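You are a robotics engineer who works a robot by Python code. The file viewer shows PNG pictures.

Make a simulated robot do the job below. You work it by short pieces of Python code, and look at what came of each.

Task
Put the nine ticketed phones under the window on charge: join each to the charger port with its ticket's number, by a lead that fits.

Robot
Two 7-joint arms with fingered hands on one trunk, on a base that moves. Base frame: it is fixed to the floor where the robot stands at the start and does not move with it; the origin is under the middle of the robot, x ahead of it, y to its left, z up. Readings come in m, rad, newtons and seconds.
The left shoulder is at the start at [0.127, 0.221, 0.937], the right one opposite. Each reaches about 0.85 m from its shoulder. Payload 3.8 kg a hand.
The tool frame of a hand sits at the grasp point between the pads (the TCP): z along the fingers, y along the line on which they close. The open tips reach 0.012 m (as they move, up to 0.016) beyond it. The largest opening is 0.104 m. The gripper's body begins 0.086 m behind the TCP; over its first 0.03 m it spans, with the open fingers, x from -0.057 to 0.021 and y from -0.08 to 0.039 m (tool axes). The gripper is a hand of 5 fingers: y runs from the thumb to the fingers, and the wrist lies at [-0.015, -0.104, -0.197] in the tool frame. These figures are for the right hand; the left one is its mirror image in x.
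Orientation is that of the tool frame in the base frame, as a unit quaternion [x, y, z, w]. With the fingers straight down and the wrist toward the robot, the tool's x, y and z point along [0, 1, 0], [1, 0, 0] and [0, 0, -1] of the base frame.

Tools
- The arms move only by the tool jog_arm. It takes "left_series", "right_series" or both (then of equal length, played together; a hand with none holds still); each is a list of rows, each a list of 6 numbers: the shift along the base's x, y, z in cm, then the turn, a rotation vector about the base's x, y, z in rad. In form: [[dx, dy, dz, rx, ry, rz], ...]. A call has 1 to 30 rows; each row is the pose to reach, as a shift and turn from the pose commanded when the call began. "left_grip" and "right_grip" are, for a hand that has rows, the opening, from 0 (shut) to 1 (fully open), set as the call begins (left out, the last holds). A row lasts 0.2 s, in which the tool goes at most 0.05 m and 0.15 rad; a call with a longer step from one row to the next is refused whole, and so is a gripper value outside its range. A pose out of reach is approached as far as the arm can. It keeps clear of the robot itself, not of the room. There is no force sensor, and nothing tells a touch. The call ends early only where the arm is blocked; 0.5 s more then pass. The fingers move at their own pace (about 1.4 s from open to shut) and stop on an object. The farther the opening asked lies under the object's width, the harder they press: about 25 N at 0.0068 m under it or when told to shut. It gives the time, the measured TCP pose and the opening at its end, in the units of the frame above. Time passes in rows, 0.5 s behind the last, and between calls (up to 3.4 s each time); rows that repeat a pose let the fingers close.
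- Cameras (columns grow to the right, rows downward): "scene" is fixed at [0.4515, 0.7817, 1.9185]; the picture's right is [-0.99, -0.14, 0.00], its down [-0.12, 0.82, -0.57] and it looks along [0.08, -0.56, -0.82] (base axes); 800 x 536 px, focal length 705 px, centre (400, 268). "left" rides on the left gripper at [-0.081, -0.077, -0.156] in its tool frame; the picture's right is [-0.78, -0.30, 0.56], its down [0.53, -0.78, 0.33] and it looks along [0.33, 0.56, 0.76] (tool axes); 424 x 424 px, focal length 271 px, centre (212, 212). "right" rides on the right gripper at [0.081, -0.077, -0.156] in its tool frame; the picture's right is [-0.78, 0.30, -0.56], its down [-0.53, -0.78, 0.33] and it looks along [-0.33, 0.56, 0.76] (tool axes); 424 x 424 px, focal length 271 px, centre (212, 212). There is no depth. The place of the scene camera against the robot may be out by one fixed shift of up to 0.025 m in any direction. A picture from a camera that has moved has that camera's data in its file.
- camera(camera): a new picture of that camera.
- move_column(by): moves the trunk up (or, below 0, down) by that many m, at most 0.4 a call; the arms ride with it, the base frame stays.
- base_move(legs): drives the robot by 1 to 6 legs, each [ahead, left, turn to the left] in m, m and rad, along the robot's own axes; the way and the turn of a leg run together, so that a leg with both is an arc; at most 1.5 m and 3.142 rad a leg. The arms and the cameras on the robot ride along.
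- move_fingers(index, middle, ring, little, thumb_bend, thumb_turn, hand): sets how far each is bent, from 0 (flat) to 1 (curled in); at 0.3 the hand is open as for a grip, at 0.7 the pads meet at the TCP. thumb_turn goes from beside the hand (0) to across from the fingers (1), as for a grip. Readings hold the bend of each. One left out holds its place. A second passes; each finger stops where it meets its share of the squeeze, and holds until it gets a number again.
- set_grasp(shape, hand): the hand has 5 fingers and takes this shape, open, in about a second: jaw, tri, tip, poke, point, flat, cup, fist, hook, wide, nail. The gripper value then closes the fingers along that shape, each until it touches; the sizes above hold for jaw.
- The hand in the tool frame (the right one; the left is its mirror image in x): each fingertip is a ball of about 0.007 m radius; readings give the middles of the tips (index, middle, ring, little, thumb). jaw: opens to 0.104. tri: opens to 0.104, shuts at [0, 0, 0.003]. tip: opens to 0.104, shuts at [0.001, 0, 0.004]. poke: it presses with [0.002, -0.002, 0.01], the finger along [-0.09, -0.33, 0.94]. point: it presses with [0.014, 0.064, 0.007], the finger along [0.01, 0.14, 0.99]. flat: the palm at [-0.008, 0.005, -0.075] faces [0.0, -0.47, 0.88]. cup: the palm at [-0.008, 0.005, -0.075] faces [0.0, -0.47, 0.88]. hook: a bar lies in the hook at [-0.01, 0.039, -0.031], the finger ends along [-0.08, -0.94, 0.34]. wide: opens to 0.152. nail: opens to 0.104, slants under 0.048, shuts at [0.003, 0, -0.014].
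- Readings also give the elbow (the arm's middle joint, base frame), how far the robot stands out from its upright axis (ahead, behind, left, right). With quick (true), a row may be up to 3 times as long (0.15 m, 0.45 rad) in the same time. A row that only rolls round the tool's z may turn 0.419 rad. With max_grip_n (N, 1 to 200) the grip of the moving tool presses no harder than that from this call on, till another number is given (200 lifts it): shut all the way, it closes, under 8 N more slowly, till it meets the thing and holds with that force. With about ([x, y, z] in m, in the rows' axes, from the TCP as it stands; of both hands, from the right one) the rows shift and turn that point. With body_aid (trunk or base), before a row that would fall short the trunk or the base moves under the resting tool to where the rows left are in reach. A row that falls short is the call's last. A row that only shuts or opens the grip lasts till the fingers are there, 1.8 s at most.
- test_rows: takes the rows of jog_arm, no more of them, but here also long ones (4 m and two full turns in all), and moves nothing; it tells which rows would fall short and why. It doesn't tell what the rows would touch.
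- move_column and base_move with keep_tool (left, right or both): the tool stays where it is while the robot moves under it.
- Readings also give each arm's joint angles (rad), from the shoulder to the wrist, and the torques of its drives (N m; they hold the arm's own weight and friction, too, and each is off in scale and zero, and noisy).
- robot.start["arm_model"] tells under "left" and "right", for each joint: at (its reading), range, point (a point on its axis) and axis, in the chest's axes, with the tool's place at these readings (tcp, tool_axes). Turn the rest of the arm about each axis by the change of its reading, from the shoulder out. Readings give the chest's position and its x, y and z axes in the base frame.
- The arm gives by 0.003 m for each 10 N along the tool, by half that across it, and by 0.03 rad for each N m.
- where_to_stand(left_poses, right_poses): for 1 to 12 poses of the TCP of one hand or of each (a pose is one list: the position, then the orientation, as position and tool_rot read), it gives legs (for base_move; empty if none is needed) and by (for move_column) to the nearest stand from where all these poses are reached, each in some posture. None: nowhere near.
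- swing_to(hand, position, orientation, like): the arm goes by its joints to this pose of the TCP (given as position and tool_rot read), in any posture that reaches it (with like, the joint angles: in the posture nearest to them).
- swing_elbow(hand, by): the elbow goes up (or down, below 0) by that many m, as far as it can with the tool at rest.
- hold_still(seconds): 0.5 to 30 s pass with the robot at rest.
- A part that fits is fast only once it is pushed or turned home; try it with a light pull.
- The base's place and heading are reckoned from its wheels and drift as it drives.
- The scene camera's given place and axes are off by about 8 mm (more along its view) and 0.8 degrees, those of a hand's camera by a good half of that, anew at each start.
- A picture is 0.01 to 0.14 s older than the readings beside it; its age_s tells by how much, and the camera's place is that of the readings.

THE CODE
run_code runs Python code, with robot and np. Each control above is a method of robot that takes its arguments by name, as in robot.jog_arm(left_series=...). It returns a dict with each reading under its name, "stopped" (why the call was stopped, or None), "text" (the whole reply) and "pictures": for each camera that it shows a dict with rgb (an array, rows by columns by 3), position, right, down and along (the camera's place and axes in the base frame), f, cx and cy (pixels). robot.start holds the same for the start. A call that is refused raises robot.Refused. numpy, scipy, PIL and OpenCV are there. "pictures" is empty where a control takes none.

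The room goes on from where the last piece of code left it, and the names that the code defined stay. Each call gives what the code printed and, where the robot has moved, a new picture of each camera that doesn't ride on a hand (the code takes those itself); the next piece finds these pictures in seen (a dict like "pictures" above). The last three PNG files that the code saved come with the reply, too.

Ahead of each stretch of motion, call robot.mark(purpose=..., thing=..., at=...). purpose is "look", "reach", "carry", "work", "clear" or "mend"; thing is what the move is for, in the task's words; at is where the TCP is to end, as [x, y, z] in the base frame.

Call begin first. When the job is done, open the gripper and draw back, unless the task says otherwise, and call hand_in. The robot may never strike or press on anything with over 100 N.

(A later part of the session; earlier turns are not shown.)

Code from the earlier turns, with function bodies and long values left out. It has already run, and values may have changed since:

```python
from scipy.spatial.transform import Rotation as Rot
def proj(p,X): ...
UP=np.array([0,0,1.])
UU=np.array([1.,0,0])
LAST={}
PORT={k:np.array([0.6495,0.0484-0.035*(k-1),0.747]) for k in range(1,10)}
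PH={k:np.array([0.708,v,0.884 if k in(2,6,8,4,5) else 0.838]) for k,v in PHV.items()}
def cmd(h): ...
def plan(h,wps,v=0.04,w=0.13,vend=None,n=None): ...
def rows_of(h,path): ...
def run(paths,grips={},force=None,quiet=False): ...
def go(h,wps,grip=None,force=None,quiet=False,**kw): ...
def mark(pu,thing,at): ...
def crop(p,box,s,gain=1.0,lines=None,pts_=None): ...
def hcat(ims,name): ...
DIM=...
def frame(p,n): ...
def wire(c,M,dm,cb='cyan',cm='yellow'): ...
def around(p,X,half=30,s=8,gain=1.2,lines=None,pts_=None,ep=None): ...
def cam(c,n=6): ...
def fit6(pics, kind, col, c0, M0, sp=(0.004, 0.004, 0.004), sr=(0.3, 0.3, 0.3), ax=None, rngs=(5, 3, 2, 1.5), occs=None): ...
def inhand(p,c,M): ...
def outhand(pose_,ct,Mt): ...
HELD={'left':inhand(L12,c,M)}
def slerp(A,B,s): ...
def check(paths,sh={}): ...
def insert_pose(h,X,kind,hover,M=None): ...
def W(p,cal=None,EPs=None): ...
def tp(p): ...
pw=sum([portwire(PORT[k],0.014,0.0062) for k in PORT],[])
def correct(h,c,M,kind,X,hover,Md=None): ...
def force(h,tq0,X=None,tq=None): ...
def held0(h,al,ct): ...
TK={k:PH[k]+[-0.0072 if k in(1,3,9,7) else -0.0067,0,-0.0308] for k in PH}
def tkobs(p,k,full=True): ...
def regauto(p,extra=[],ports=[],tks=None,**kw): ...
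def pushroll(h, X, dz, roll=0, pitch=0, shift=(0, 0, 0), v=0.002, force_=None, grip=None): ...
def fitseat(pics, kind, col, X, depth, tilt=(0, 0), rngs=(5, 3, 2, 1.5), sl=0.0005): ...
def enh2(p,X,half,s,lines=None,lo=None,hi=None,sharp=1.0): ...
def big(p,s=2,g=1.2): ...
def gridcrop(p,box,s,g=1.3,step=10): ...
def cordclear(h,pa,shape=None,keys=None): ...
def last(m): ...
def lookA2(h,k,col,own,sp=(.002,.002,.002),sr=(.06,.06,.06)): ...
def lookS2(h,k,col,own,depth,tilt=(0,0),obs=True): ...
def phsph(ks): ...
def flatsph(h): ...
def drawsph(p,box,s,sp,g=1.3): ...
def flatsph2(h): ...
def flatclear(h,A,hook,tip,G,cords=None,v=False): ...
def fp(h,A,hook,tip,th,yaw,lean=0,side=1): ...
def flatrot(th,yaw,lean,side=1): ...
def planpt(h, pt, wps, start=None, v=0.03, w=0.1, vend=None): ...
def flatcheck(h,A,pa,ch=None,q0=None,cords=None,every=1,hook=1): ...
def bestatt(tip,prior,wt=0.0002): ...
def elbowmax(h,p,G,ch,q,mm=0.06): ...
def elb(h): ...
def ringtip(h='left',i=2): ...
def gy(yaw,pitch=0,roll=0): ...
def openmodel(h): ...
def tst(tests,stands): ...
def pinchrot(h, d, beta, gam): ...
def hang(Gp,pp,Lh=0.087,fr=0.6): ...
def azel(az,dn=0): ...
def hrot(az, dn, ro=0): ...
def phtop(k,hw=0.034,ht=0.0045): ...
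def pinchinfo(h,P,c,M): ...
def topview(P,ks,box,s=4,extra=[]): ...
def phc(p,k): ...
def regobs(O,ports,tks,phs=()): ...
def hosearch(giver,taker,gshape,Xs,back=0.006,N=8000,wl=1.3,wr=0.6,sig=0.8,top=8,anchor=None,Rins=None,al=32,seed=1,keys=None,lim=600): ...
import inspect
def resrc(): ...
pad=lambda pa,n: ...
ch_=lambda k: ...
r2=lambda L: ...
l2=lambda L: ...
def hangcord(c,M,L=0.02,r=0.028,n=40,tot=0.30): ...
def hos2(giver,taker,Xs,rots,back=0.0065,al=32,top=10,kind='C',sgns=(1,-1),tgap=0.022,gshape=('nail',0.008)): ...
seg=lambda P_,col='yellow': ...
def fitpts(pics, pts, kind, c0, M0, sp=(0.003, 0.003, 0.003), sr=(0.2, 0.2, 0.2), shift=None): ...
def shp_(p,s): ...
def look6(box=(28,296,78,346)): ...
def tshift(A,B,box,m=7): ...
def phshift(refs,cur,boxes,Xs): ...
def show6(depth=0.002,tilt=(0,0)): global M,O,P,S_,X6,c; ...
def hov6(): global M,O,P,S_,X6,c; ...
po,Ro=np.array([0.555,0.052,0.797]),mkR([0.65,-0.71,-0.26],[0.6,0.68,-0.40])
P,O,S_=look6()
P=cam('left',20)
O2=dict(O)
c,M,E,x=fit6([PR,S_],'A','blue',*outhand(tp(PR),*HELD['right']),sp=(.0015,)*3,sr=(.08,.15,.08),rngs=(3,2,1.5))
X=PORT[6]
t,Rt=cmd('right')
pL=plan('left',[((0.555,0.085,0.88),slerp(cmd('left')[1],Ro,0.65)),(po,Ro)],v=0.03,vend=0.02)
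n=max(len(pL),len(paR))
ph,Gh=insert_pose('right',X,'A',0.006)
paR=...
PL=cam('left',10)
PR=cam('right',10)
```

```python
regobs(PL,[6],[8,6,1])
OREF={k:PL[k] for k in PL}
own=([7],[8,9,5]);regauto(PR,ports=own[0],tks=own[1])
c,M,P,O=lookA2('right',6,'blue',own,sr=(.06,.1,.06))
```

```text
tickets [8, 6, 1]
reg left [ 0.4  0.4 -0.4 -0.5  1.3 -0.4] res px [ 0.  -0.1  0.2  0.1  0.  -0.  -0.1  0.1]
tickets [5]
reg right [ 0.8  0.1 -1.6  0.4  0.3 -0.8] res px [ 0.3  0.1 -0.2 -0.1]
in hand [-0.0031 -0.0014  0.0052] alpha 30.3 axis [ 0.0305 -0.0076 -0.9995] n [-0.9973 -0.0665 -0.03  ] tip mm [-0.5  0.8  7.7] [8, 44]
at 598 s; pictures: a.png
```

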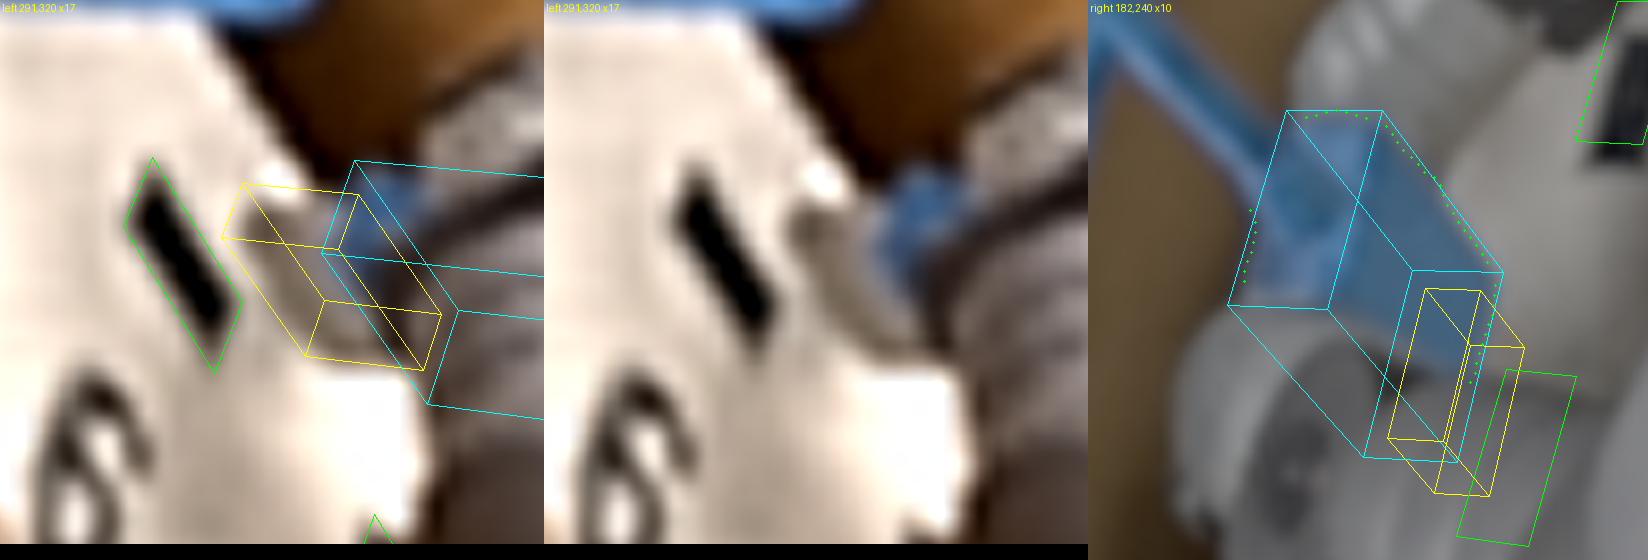

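```python
P.pop('adj',None);Mh=frame(-UP,-UU)
def seatw(ks): return sum([wire(PORT[k]+UP*0.01125,Mh,DIM['A'])[:12] for k in ks],[])
hcat([crop(P,(160,225,260,355),7,1.6,seatw([5])+pw),gridcrop(P,(222,232,252,264),20,1.6,5)],'a.png')
for k in(8,9,4,5): print(k,tkobs(P,k),proj(W(P),TK[k]))
cc,MM,E=fitseat([P],'A','blue',PORT[5],0.009);cc,MM,E=fitseat([P],'A','blue',PORT[4],0.009)
```

```text
8 None [ 49.7762 248.7993]
9 None [191.0018 130.9989]
4 (array([121.3037, 152.4578]), {'l': np.float64(-0.0016735760323479676), 'r': np.float64(-0.0024144941965535197), 't': np.float64(0.00030995276934642733), 'b': np.float64(-0.0007276172166138708)}) [122.8909 150.7998]
5 (array([197.5883,  49.1524]), {'l': np.float64(-0.0019310407173838626), 'r': np.float64(-0.001705138668833362), 't': np.float64(0.0007529506055233628), 'b': np.float64(-6.320382591284285e-05)}) [198.0113  48.0439]
depth 10.7 top->+v -3.9 top->wall 9.8 yaw 2.6 lat [0.8 2.4] [74]
depth 9.2 top->+v 9.5 top->wall 4.8 yaw -1.7 lat [0.1 0.5] [46]
at 598 s; pictures: a.png
```

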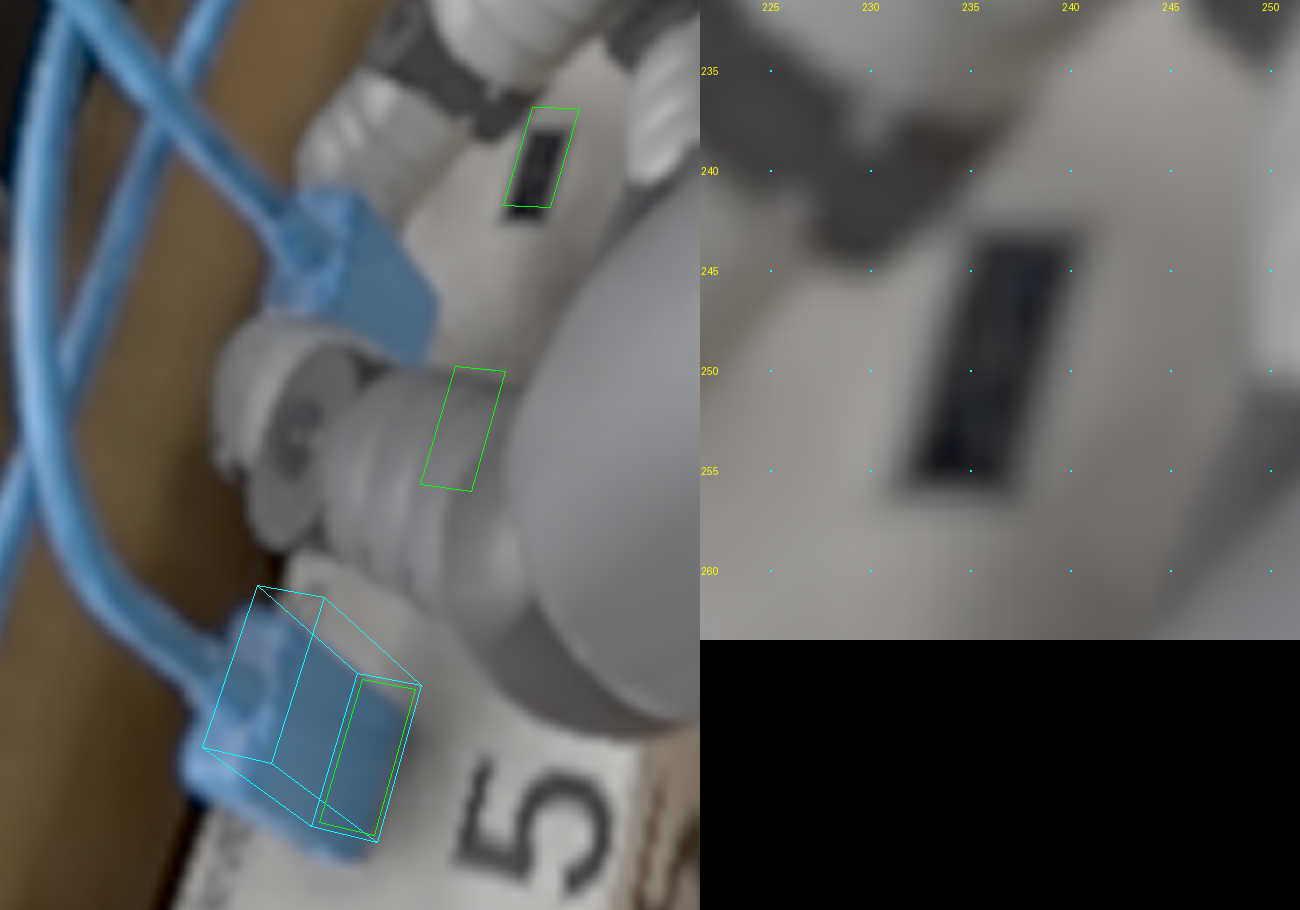

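```python
s=inspect.getsource(lookA2).replace('def lookA2','def lookA3').replace('quiet(regauto,P,ports=own[0],tks=own[1])','own(P)');exec(s)
s=inspect.getsource(lookS2).replace('def lookS2','def lookS3').replace('quiet(regauto,P,ports=own[0],tks=own[1])','own(P)');exec(s)
def slot(P,k,off=(0,0),r=11):
    # centre of the dark slot nearest to where port k is expected
    from scipy import ndimage
    x,y=proj(W(P),PORT[k])+np.array(off);x0,y0=int(x)-r,int(y)-r-3;g=np.asarray(P['rgb'],float)[y0:y0+2*r+7,x0:x0+2*r+1].mean(2);g=ndimage.zoom(g,4,order=3,grid_mode=True,mode='nearest')
    lo=g[4*r-14:4*r+40,4*r-14:4*r+18].min();th=lo+0.45*(np.percentile(g,75)-lo);lab,n=ndimage.label(g<th);cs=ndimage.center_of_mass(g<th,lab,range(1,n+1))
    cs=[(np.array([x0+(c_[1]+.5)/4-.5,y0+(c_[0]+.5)/4-.5]),(lab==i+1).sum()/16) for i,c_ in enumerate(cs) if (lab==i+1).sum()>16*8];b=min(cs,key=lambda c_:np.linalg.norm(c_[0]-(x,y)));return b[0]
def own6(P):
    P.pop('adj',None);s_=slot(P,7,(-1,2.5));print('slot',np.round(s_,1),end=' ');regauto(P,extra=[(PORT[7],s_)],tks=[4,5])
c,M,P,O=lookA3('right',6,'blue',own6,sr=(.06,.1,.06))
```

```text
slot [236.2 249.7] tickets [4, 5]
reg right [ 0.5 -1.4  1.5  1.5  0.3 -0.8] res px [-0.  -0.5  0.1  0.2 -0.1 -0.1]
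in hand [-0.0042 -0.0005  0.0072] alpha 29.9 axis [ 0.0245  0.0072 -0.9997] n [-0.9986 -0.0477 -0.0248] tip mm [ 2.3 -2.8  4.9] [8, 43]
at 598 s; pictures: a.png
```

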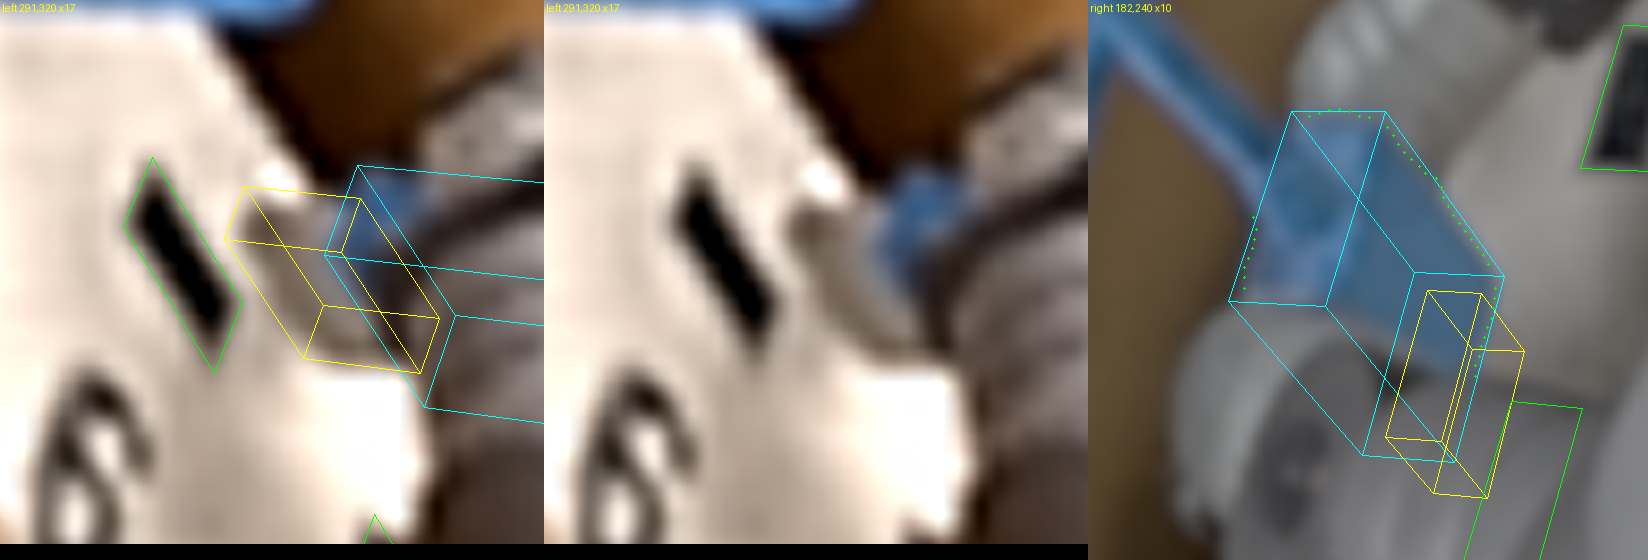

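```python
HELD['right']=inhand(P,c,M)
Md=Rot.from_euler('z',1.5,degrees=True).as_matrix()@frame(-UP,-UU)
pt,Rt=correct('right',c,M,'A',PORT[6]+np.array([-0.0005,0.0003,0]),0.0014,Md)
mark('work','charger plug into port 6',pt-UP*0.009)
run({'right':plan('right',[(pt,Rt)],v=0.004)})
c,M,P,O=lookA3('right',6,'blue',own6)
```

```text
right at [ 0.642  -0.1253  0.7804] off mm [ 1.3 -1.1  0.7] mrad [-5.  3. -1.] gap 0.0131 idx [0.002  0.0116 0.0045] thb [ 0.0026 -0.0138  0.0026] q [ 2.09  0.   -1.91  1.23 -2.45  1.76  0.06] tq [15.01 -1.18  6.2  -0.92 -0.7   0.55 -0.07]
slot [228.5 240.4] tickets [4]
reg right [ 2.7  0.4 -5.9 -0.6  0.7  0.3] res px [ 0.2  0.6 -0.  -0.2]
in hand [-0.0042 -0.0002  0.0075] alpha 29.1 axis [-0.0172  0.0051 -0.9998] n [-0.9989 -0.0448  0.017 ] tip mm [-6.2  5.3  4.6] [3, 44]
at 598 s; pictures: scene, a.png
```

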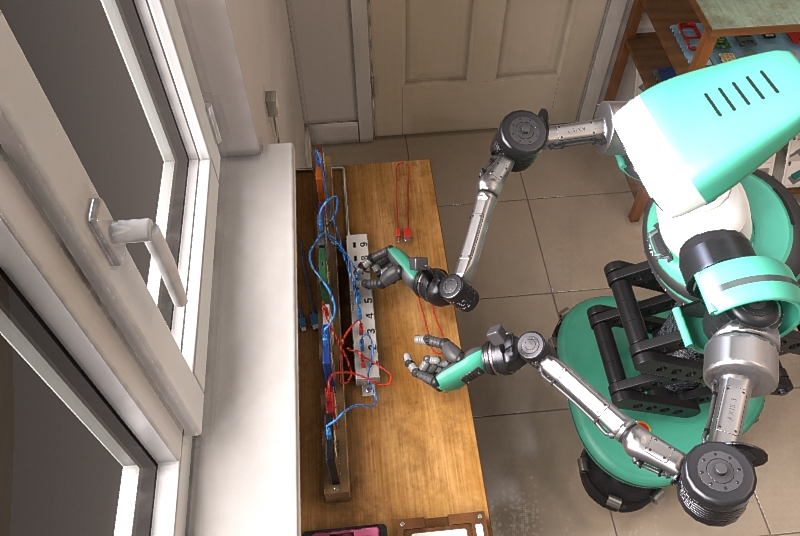

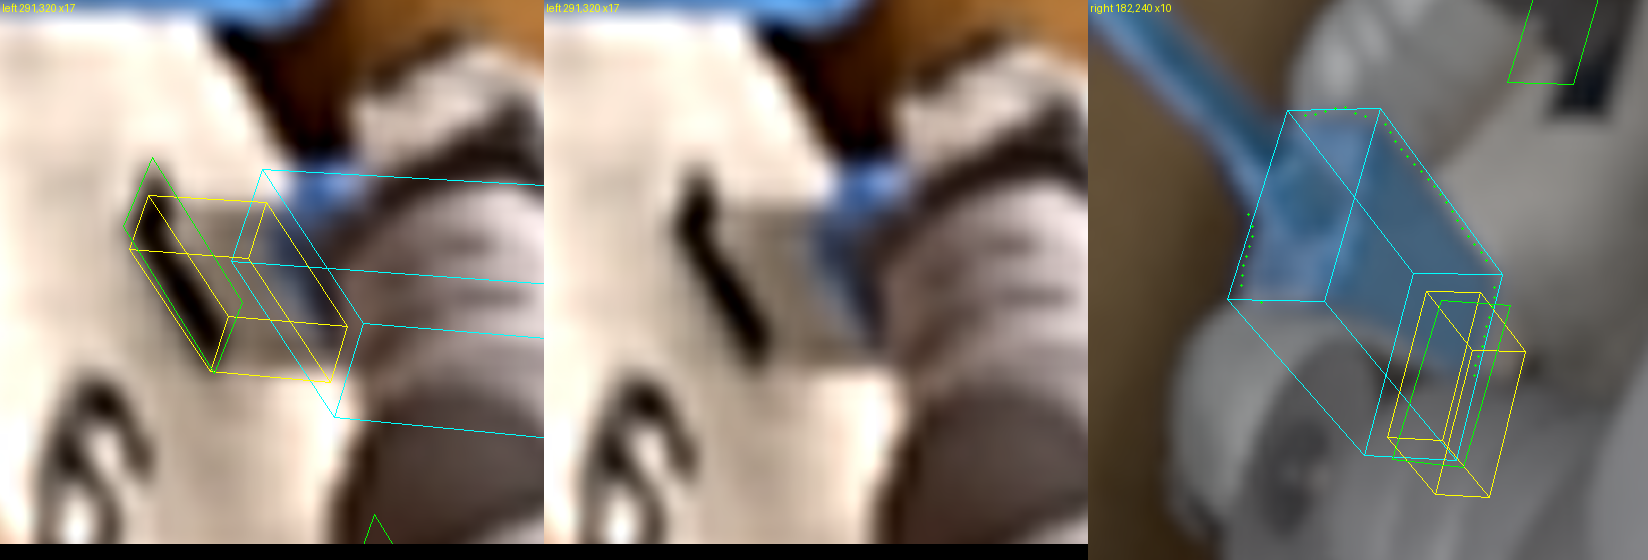

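```python
print(tshift(OREF,O,(280,338,305,356)))
sx=tshift(OREF,O,(280,338,305,356))[0];OREF2=dict(OREF)
P.pop('adj',None);regauto(P,extra=[(PORT[7],np.array([232.2,244.6]))],tks=[4,5]);ADJ=P['adj']
O=shp_(O,sx)
c,M,E,x=fit6([O,P],'A','blue',*outhand(tp(P),*HELD['right']),sp=(.001,)*3,sr=(.04,)*3,rngs=(3,2,1.5));print(inhand(P,c,M)[0],M[:,0],M[:,2],'tip',np.round(1e3*(c+M[:,0]*0.02025-PORT[6]),1))
Xc=PORT[6]+UP*0.008;hcat([enh2(O,Xc,16,17,wire(c,M,DIM['A'])+pw,sharp=0.5),enh2(O,Xc,16,17,sharp=0.5),around(P,c,28,10,1.5,wire(c,M,DIM['A'])+pw,None,E[1])],'a.png')
```

```text
(array([0.   , 0.375]), np.float32(0.9644825))
tickets [4]
reg right [ 0.3 -1.3  1.2  0.8  0.3 -0.1] res px [-0.1 -0.3  0.1  0.1]
[-0.004  -0.0005  0.007 ] [-0.012   0.0004 -0.9999] [-0.9991 -0.0413  0.0119] tip [-0.9  0.6  2.6]
at 598 s; pictures: a.png
```

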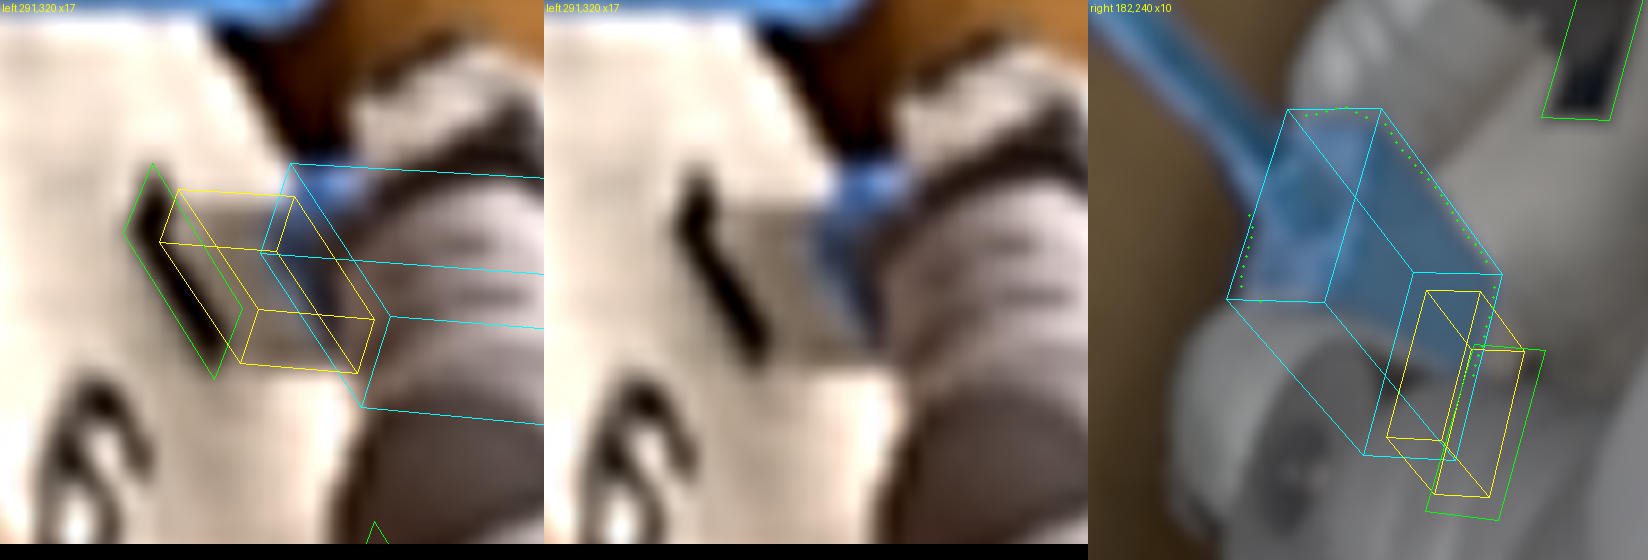

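```python
tq0=np.array(LAST['right_joint torques']);t,Rt=cmd('right');t1=t+np.array([0.001,0.0005,-0.0005])
run({'right':[(t1,Rt)]+[(t1+np.array([0.0001*i,0.0001*i,-0.0019*i]),Rt) for i in range(1,6)]})
print(force('right',tq0,PORT[6]))
def ownadj(P): P['adj']=ADJ
c,M,P,O=lookS3('right',6,'blue',ownadj,0.002)
```

```text
right at [ 0.6411 -0.1254  0.7735] off mm [-1.1 -2.2  3.8] mrad [-7. -1. -4.] gap 0.0131 idx [0.002  0.0116 0.0045] thb [ 0.0035 -0.0133  0.0032] q [ 2.07 -0.01 -1.92  1.21 -2.46  1.75  0.07] tq [10.39 -2.58  4.55  0.67  0.63 -0.35 -0.29]
(array([-0.5, -1.7,  7.6]), array([ 0.01, -0.32, -0.58,  0.23, -0.13,  0.03,  0.05]))
depth 5.9 top->+v -3.3 top->wall 4.5 yaw 1.3 lat [0.2 0.2] [1, 46]
in hand [-0.0039  0.0014  0.0095]
at 600 s; pictures: scene, a.png
```

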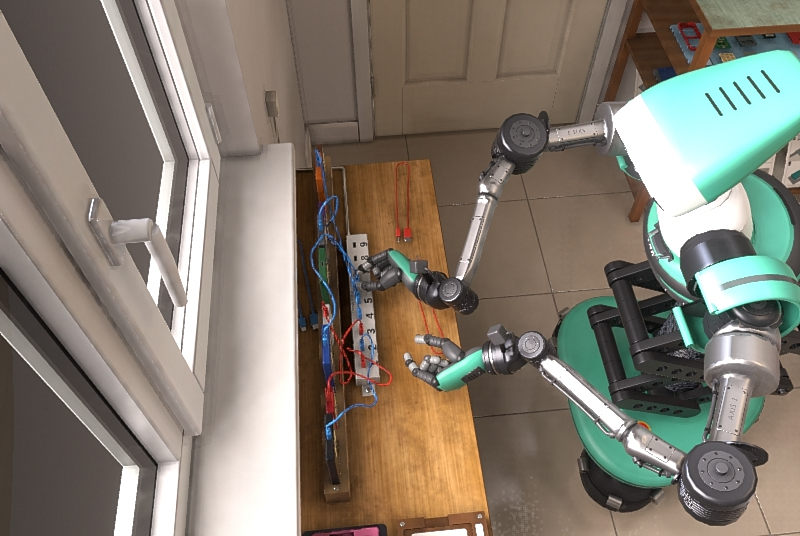

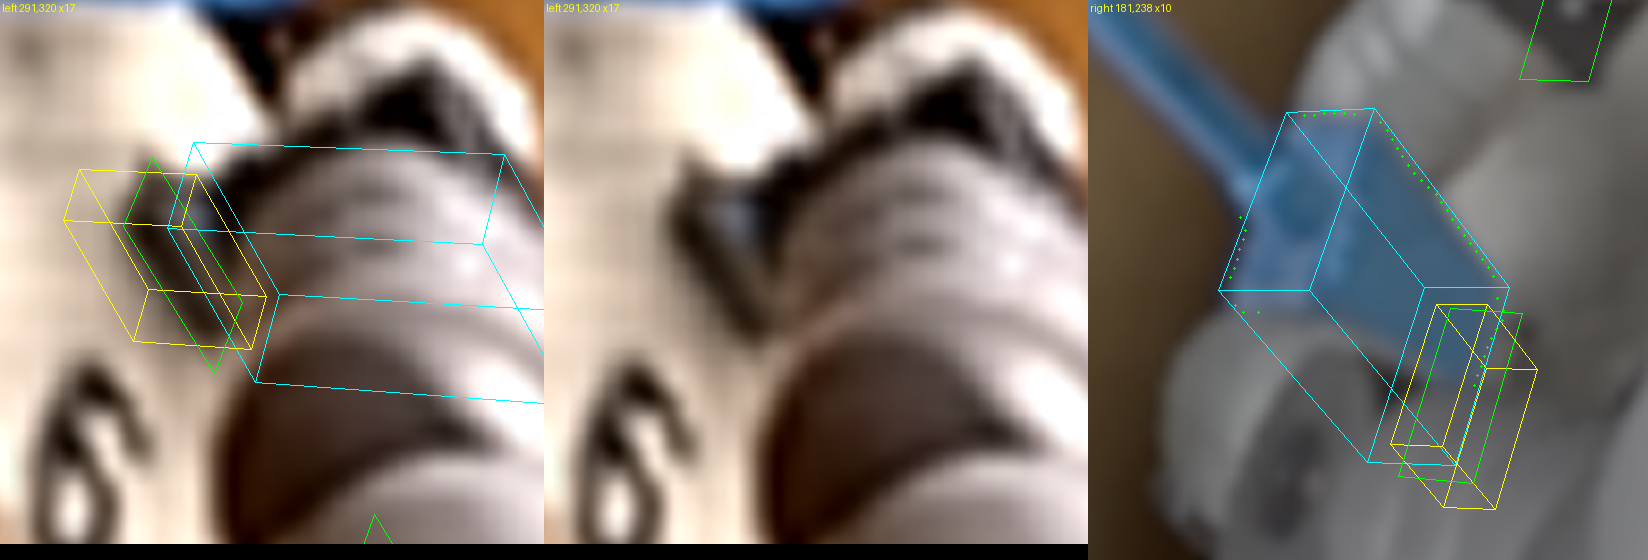

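```python
pushroll('right',PORT[6],0.0085,roll=0.5,shift=(0.0012,0.002,0),v=0.002,force_=18,grip=0)
print(force('right',tq0,PORT[6]))
c,M,P,O=lookS3('right',6,'blue',ownadj,0.008)
```

```text
right at [ 0.642  -0.1234  0.7651] off mm [-1.4 -2.3  3.9] mrad [-3. -2. -2.] gap 0.0135 idx [0.0071 0.0131 0.0043] thb [ 0.0051 -0.0125  0.001 ] q [ 2.05 -0.03 -1.93  1.18 -2.46  1.74  0.07] tq [11.81 -2.37  5.05  0.35  0.37 -0.52 -0.37]
(array([-1.5, -2.1,  6.4]), array([ 0.53, -0.1 , -0.43,  0.15, -0.01, -0.02, -0.09]))
depth 9.5 top->+v -3.2 top->wall 15.4 yaw 0.4 lat [-0.   0.4] [13, 50]
in hand [-0.0004  0.0027  0.0078]
at 602 s; pictures: scene, a.png
```

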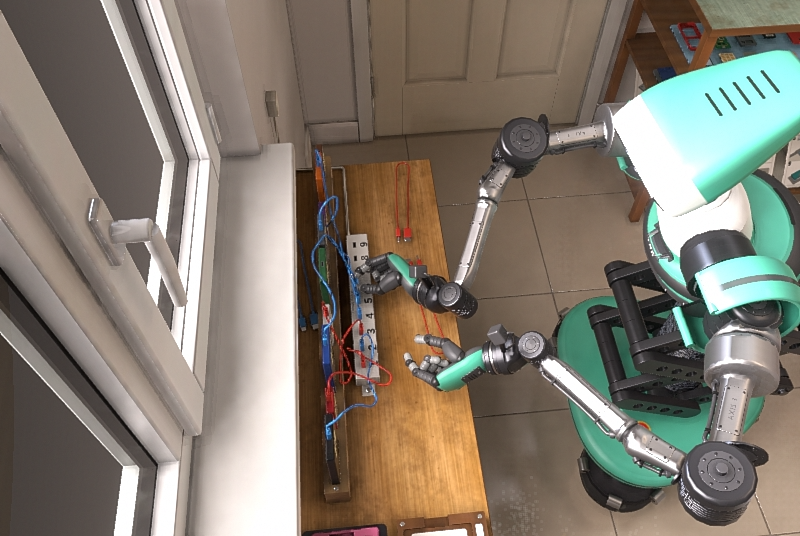

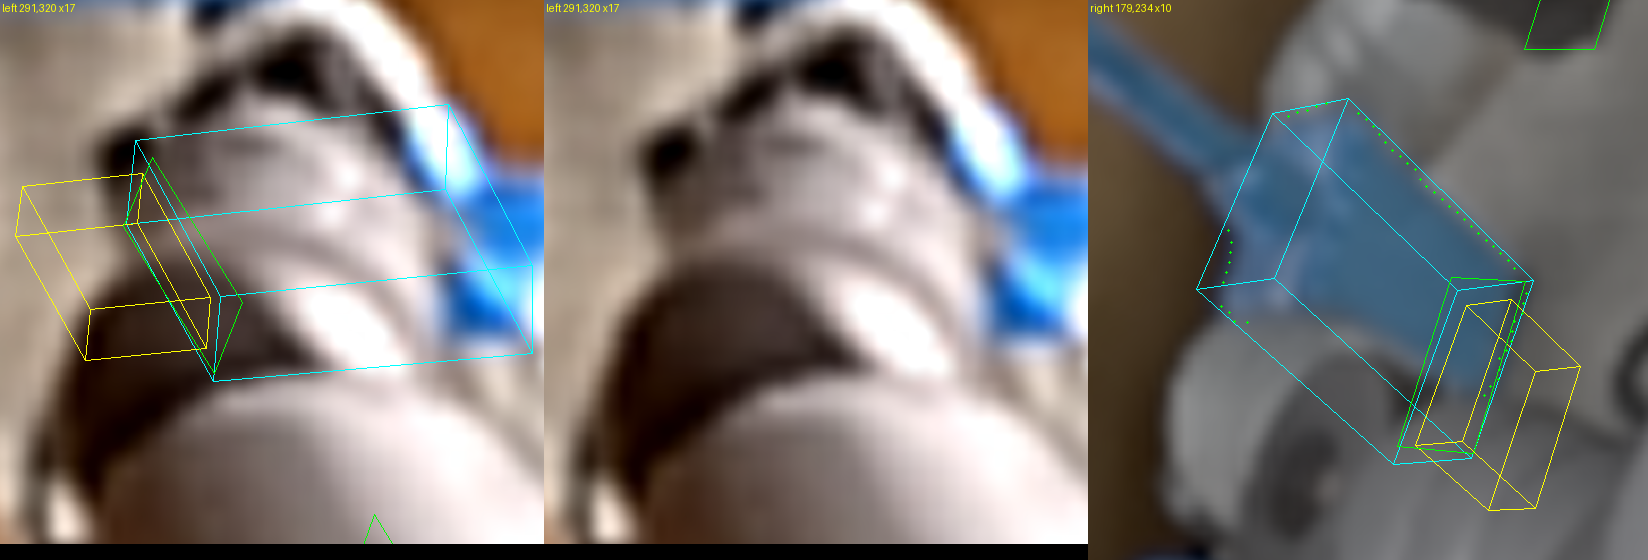

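```python
O=cam('left',20);P=cam('right',16);S_=cam('scene',14);P['adj']=ADJ
for kk in('position','right','down','along','pose','ep','adj'): O[kk]=OREF[kk]
w6=seatw([6])+seatw([5]);neck=lambda k:[(PORT[k]+UP*0.0225,PORT[k]+UP*0.045,'yellow')]
hcat([crop(O,(280,300,350,360),11,1.5,w6+neck(6)+neck(5)),crop(O,(280,300,350,360),11,1.5)],'a.png')
hcat([crop(P,(165,215,245,300),8,1.7,seatw([6])+neck(6)),crop(S_,(340,262,380,312),14,1.3,w6+neck(6)+neck(5))],'b.png')
```

```text
at 602 s; pictures: a.png, b.png
```

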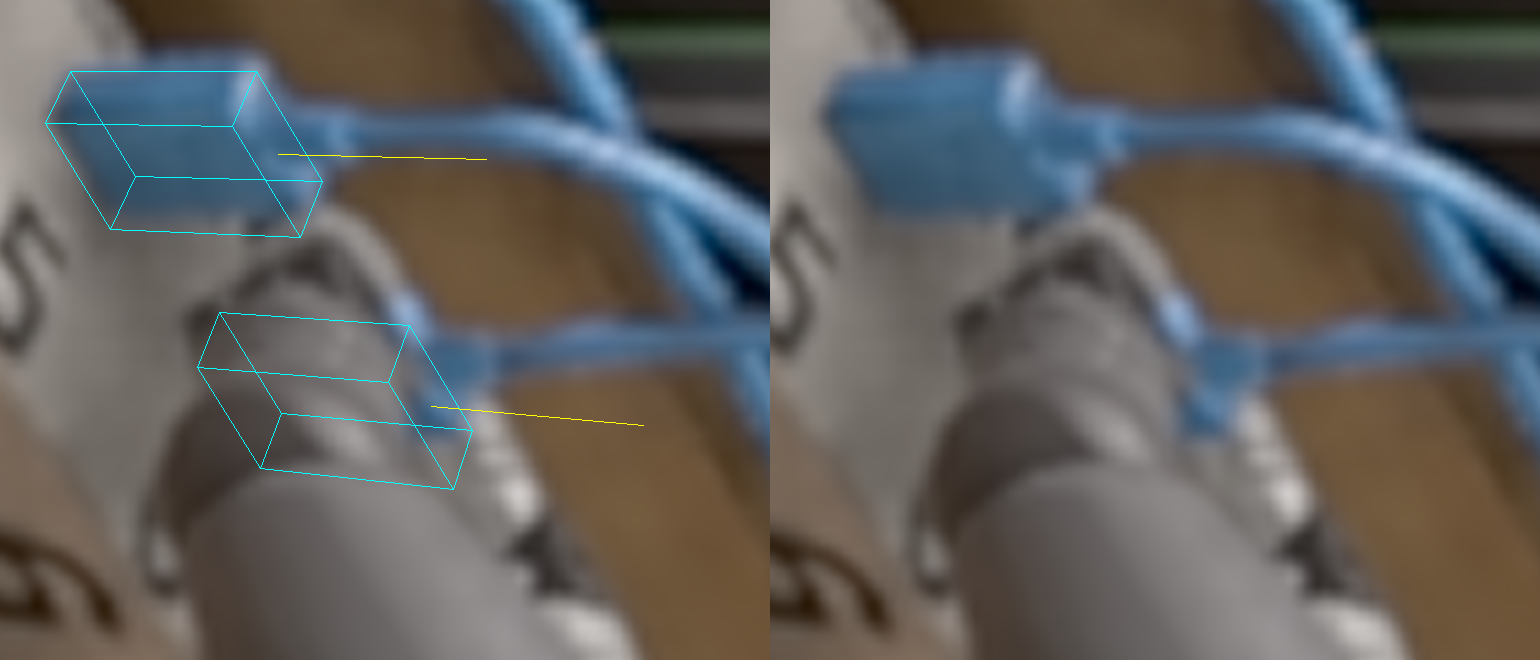

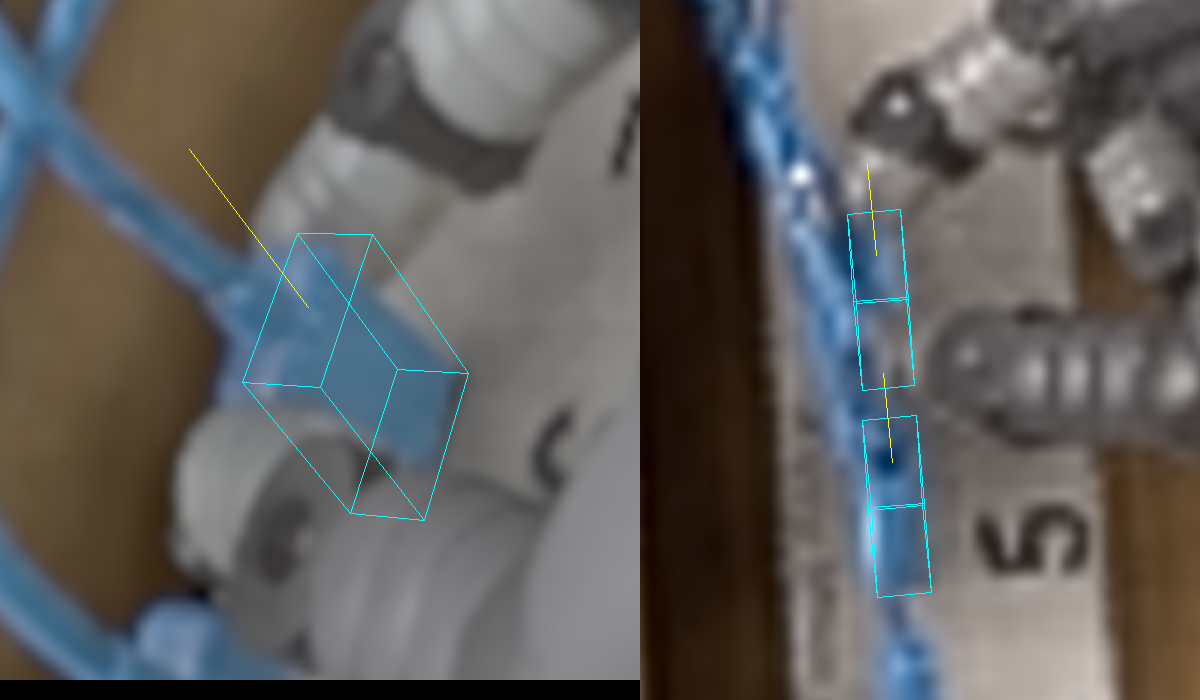

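```python
pushroll('right',PORT[6],0.0035,shift=(-0.0022,0.0004,0),v=0.0012)
print(force('right',tq0,PORT[6]))
def view6():
    global O,P
    O=cam('left',16);P=cam('right',12);P['adj']=ADJ
    for kk in('position','right','down','along','pose','ep','adj'): O[kk]=OREF[kk]
    hcat([crop(O,(280,300,350,360),11,1.5,w6+neck(6)+neck(5)),crop(P,(165,215,245,300),8,1.7,seatw([6])+neck(6))],'a.png')
view6()
```

```text
right at [ 0.6416 -0.1232  0.7622] off mm [ 0.4 -2.5  4.5] mrad [-3. -8. -4.] gap 0.0131 idx [0.0048 0.0143 0.0043] thb [ 0.0062 -0.0112  0.0016] q [ 2.05 -0.02 -1.93  1.19 -2.47  1.75  0.08] tq [ 9.78 -3.69  4.91  1.73  1.04 -1.05 -0.53]
(array([-0.3, -4.1,  9.4]), array([ 0.56,  0.07, -0.47,  0.29, -0.04, -0.03, -0.1 ]))
at 603 s; pictures: scene, a.png
```

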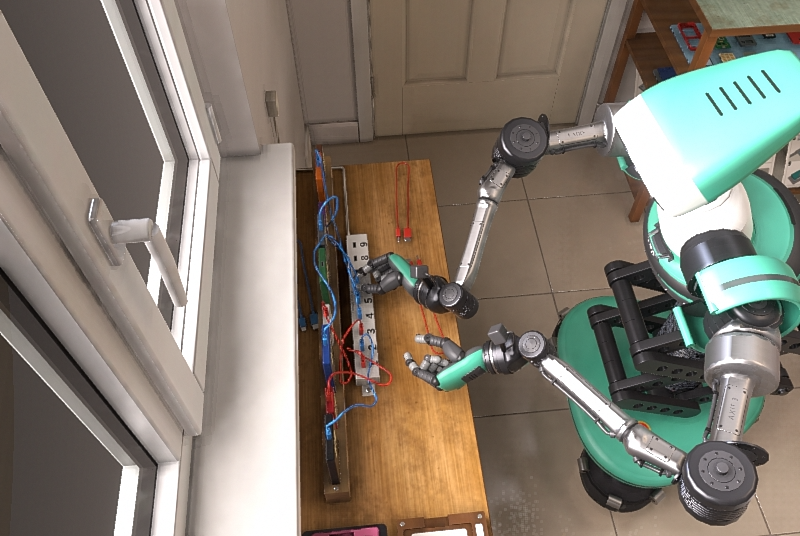

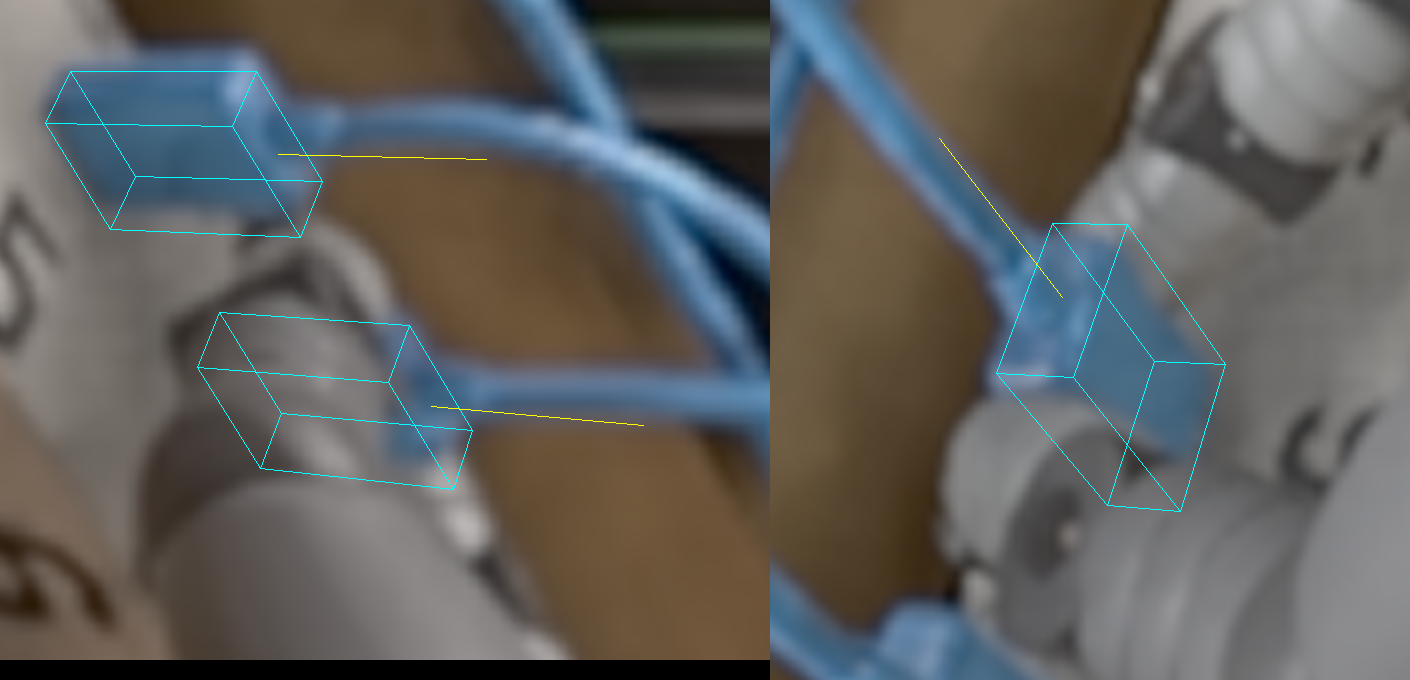

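```python
t,Rt=cmd('right')
go('right',[(t+UP*0.0115+np.array([0,-0.002,0]),Rt)],v=0.004)
print(force('right',tq0,PORT[6]));view6()
```

```text
right at [ 0.6425 -0.1236  0.7678] off mm [ 1.3 -0.9 -1.4] mrad [-1.  4. -1.] gap 0.0131 idx [0.0001 0.013  0.004 ] thb [ 0.0018 -0.0123  0.0024] q [ 2.07 -0.01 -1.92  1.2  -2.46  1.75  0.06] tq [17.88 -2.8   7.37 -0.55 -1.27  0.39  0.  ]
(array([ 1.1, -2.3, -4. ]), array([ 0.6 , -0.04, -0.13, -0.07,  0.13, -0.05, -0.05]))
at 604 s; pictures: scene, a.png
```

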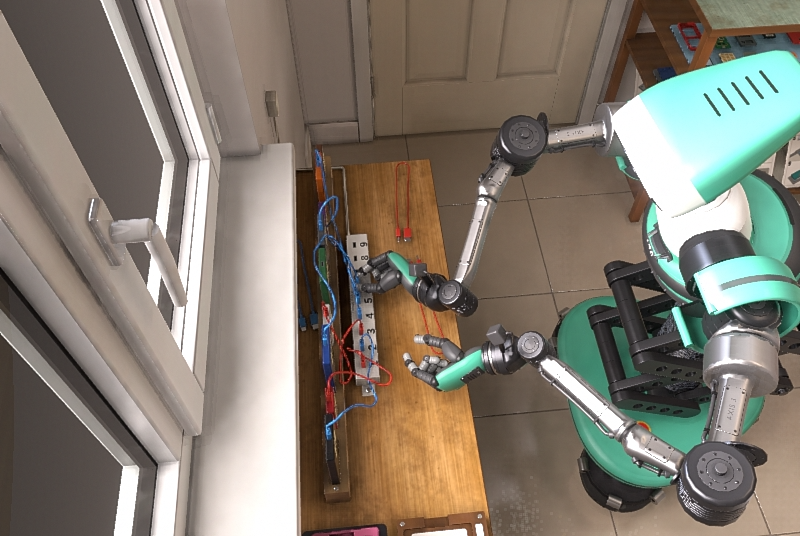

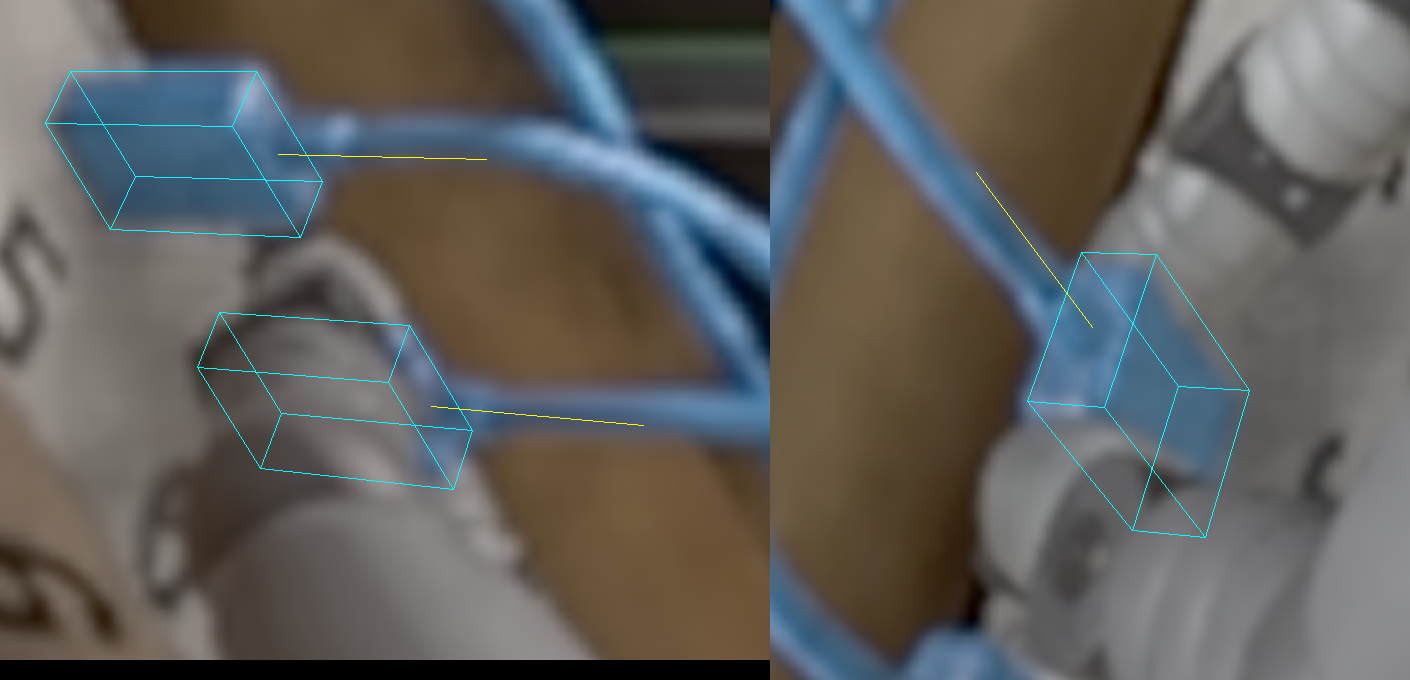

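```python
t,Rt=cmd('right')
go('right',[(t+UP*0.0035,Rt)],v=0.003)
print(force('right',tq0,PORT[6]));view6()
```

```text
right at [ 0.6418 -0.1229  0.7701] off mm [ 0.6 -0.3 -2.6] mrad [-4.  4.  4.] gap 0.013 idx [0.0001 0.013  0.004 ] thb [-0.0009 -0.0123  0.0011] q [ 2.07 -0.01 -1.92  1.21 -2.45  1.75  0.06] tq [20.32 -1.18  7.71 -1.51 -2.2   1.12  0.27]
(array([ 0.8, -0.3, -8.3]), array([ 0.31,  0.19, -0.14,  0.18,  0.08, -0.04,  0.07]))
at 605 s; pictures: scene, a.png
```

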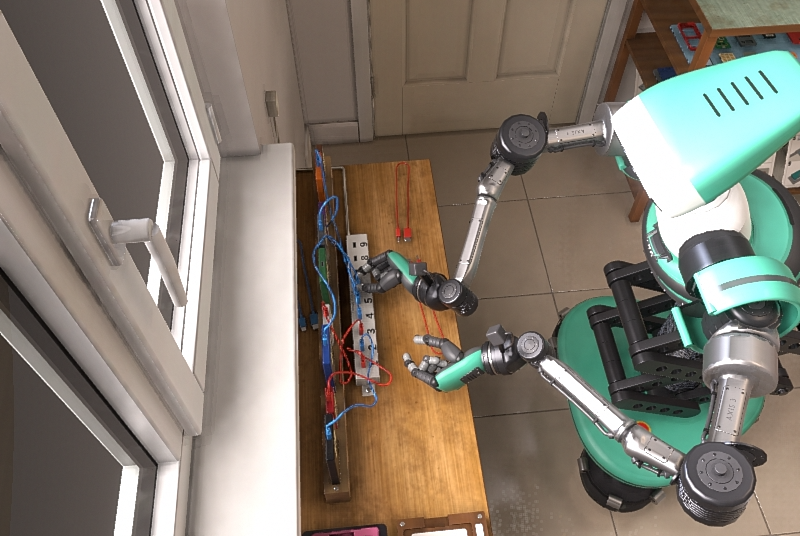

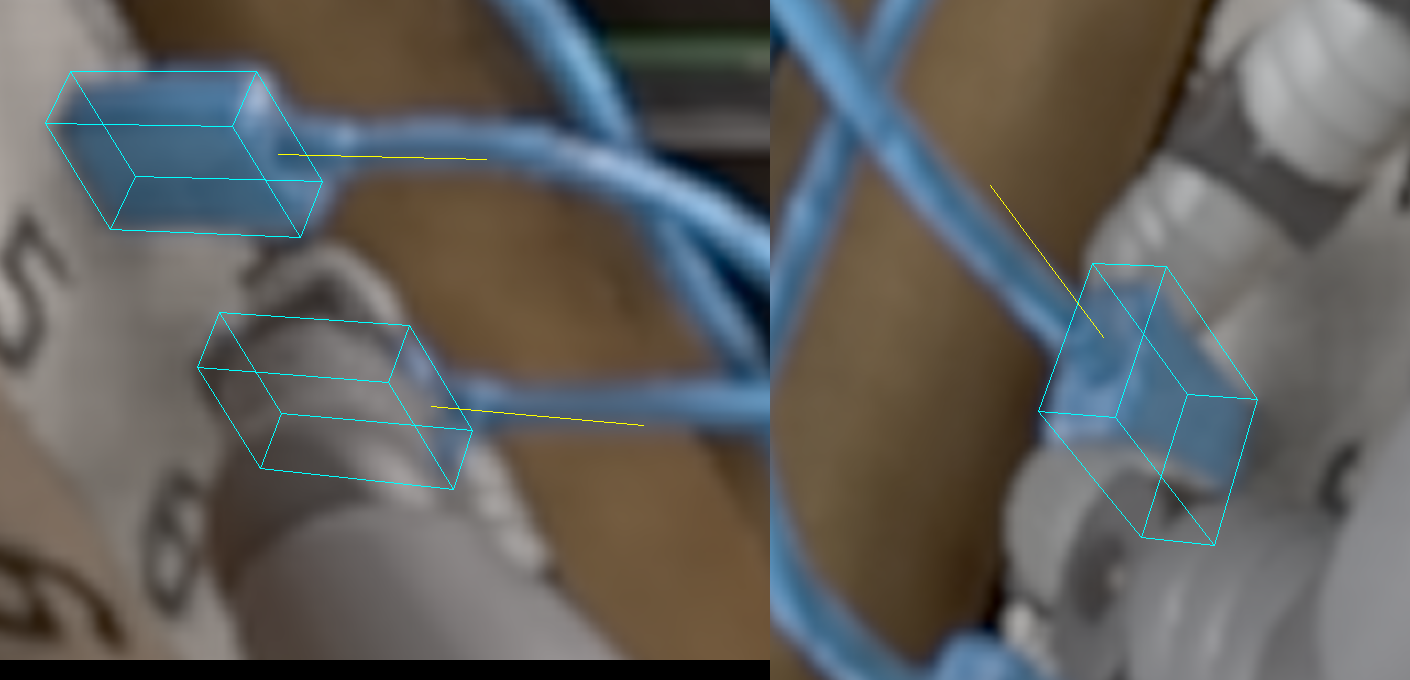

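```python
t,Rt=cmd('right');zr=Rt.apply([0,0,1]);t=t-UP*0.006+np.array([0,-0.0005,0])
pe=t-zr*0.075+np.array([0,-0.025,0.005]);Re=Rot.from_euler('z',12,degrees=True)*Rt
mark('clear','charger plug in port 6',pe)
paR=[(t,Rt)]*2+plan('right',[(t-zr*0.028+np.array([0,-0.002,0]),Rt),(pe,Re)],v=0.025)[1:]
check({'right':paR},{'right':('tip',0.02)})
go('right',[(t,Rt)],v=0.004,quiet=True)
run({'right':paR},{'right':0.18})
PL=cam('left',12);PR=cam('right',10);PS=cam('scene',10)
for kk in('position','right','down','along','pose','ep','adj'): PL[kk]=OREF[kk]
hcat([big(PL,2,1.4),big(PR,2,1.4)],'b.png')
hcat([crop(PL,(262,270,350,360),8,1.5,seatw([4,5,6])),crop(PL,(262,270,350,360),8,1.5)],'a.png');INP=[1,2,3,4,5,6]
```

```text
right n 6 err 0.0000 margin 0.23 |j6| 1.68 body ((0.0057, 7, 'charger'), 0) fingers ((0.0074, 3, 'charger'), 0) q [ 2.39  0.22 -2.08  1.79 -2.32  1.68  0.22]
between (0.0181, 0)
right at [ 0.5754 -0.1473  0.8106] off mm [-0.8 -1.1  1.5] mrad [-4. -2. -4.] gap 0.0213 idx [0.0001 0.0151 0.0044] thb [-0.0005 -0.017   0.0029] q [ 2.31  0.26 -1.99  1.79 -2.4   1.74  0.16] tq [13.19 -0.94  6.96 -1.31 -0.66  0.66 -0.1 ]
at 608 s; pictures: scene, b.png, a.png
```

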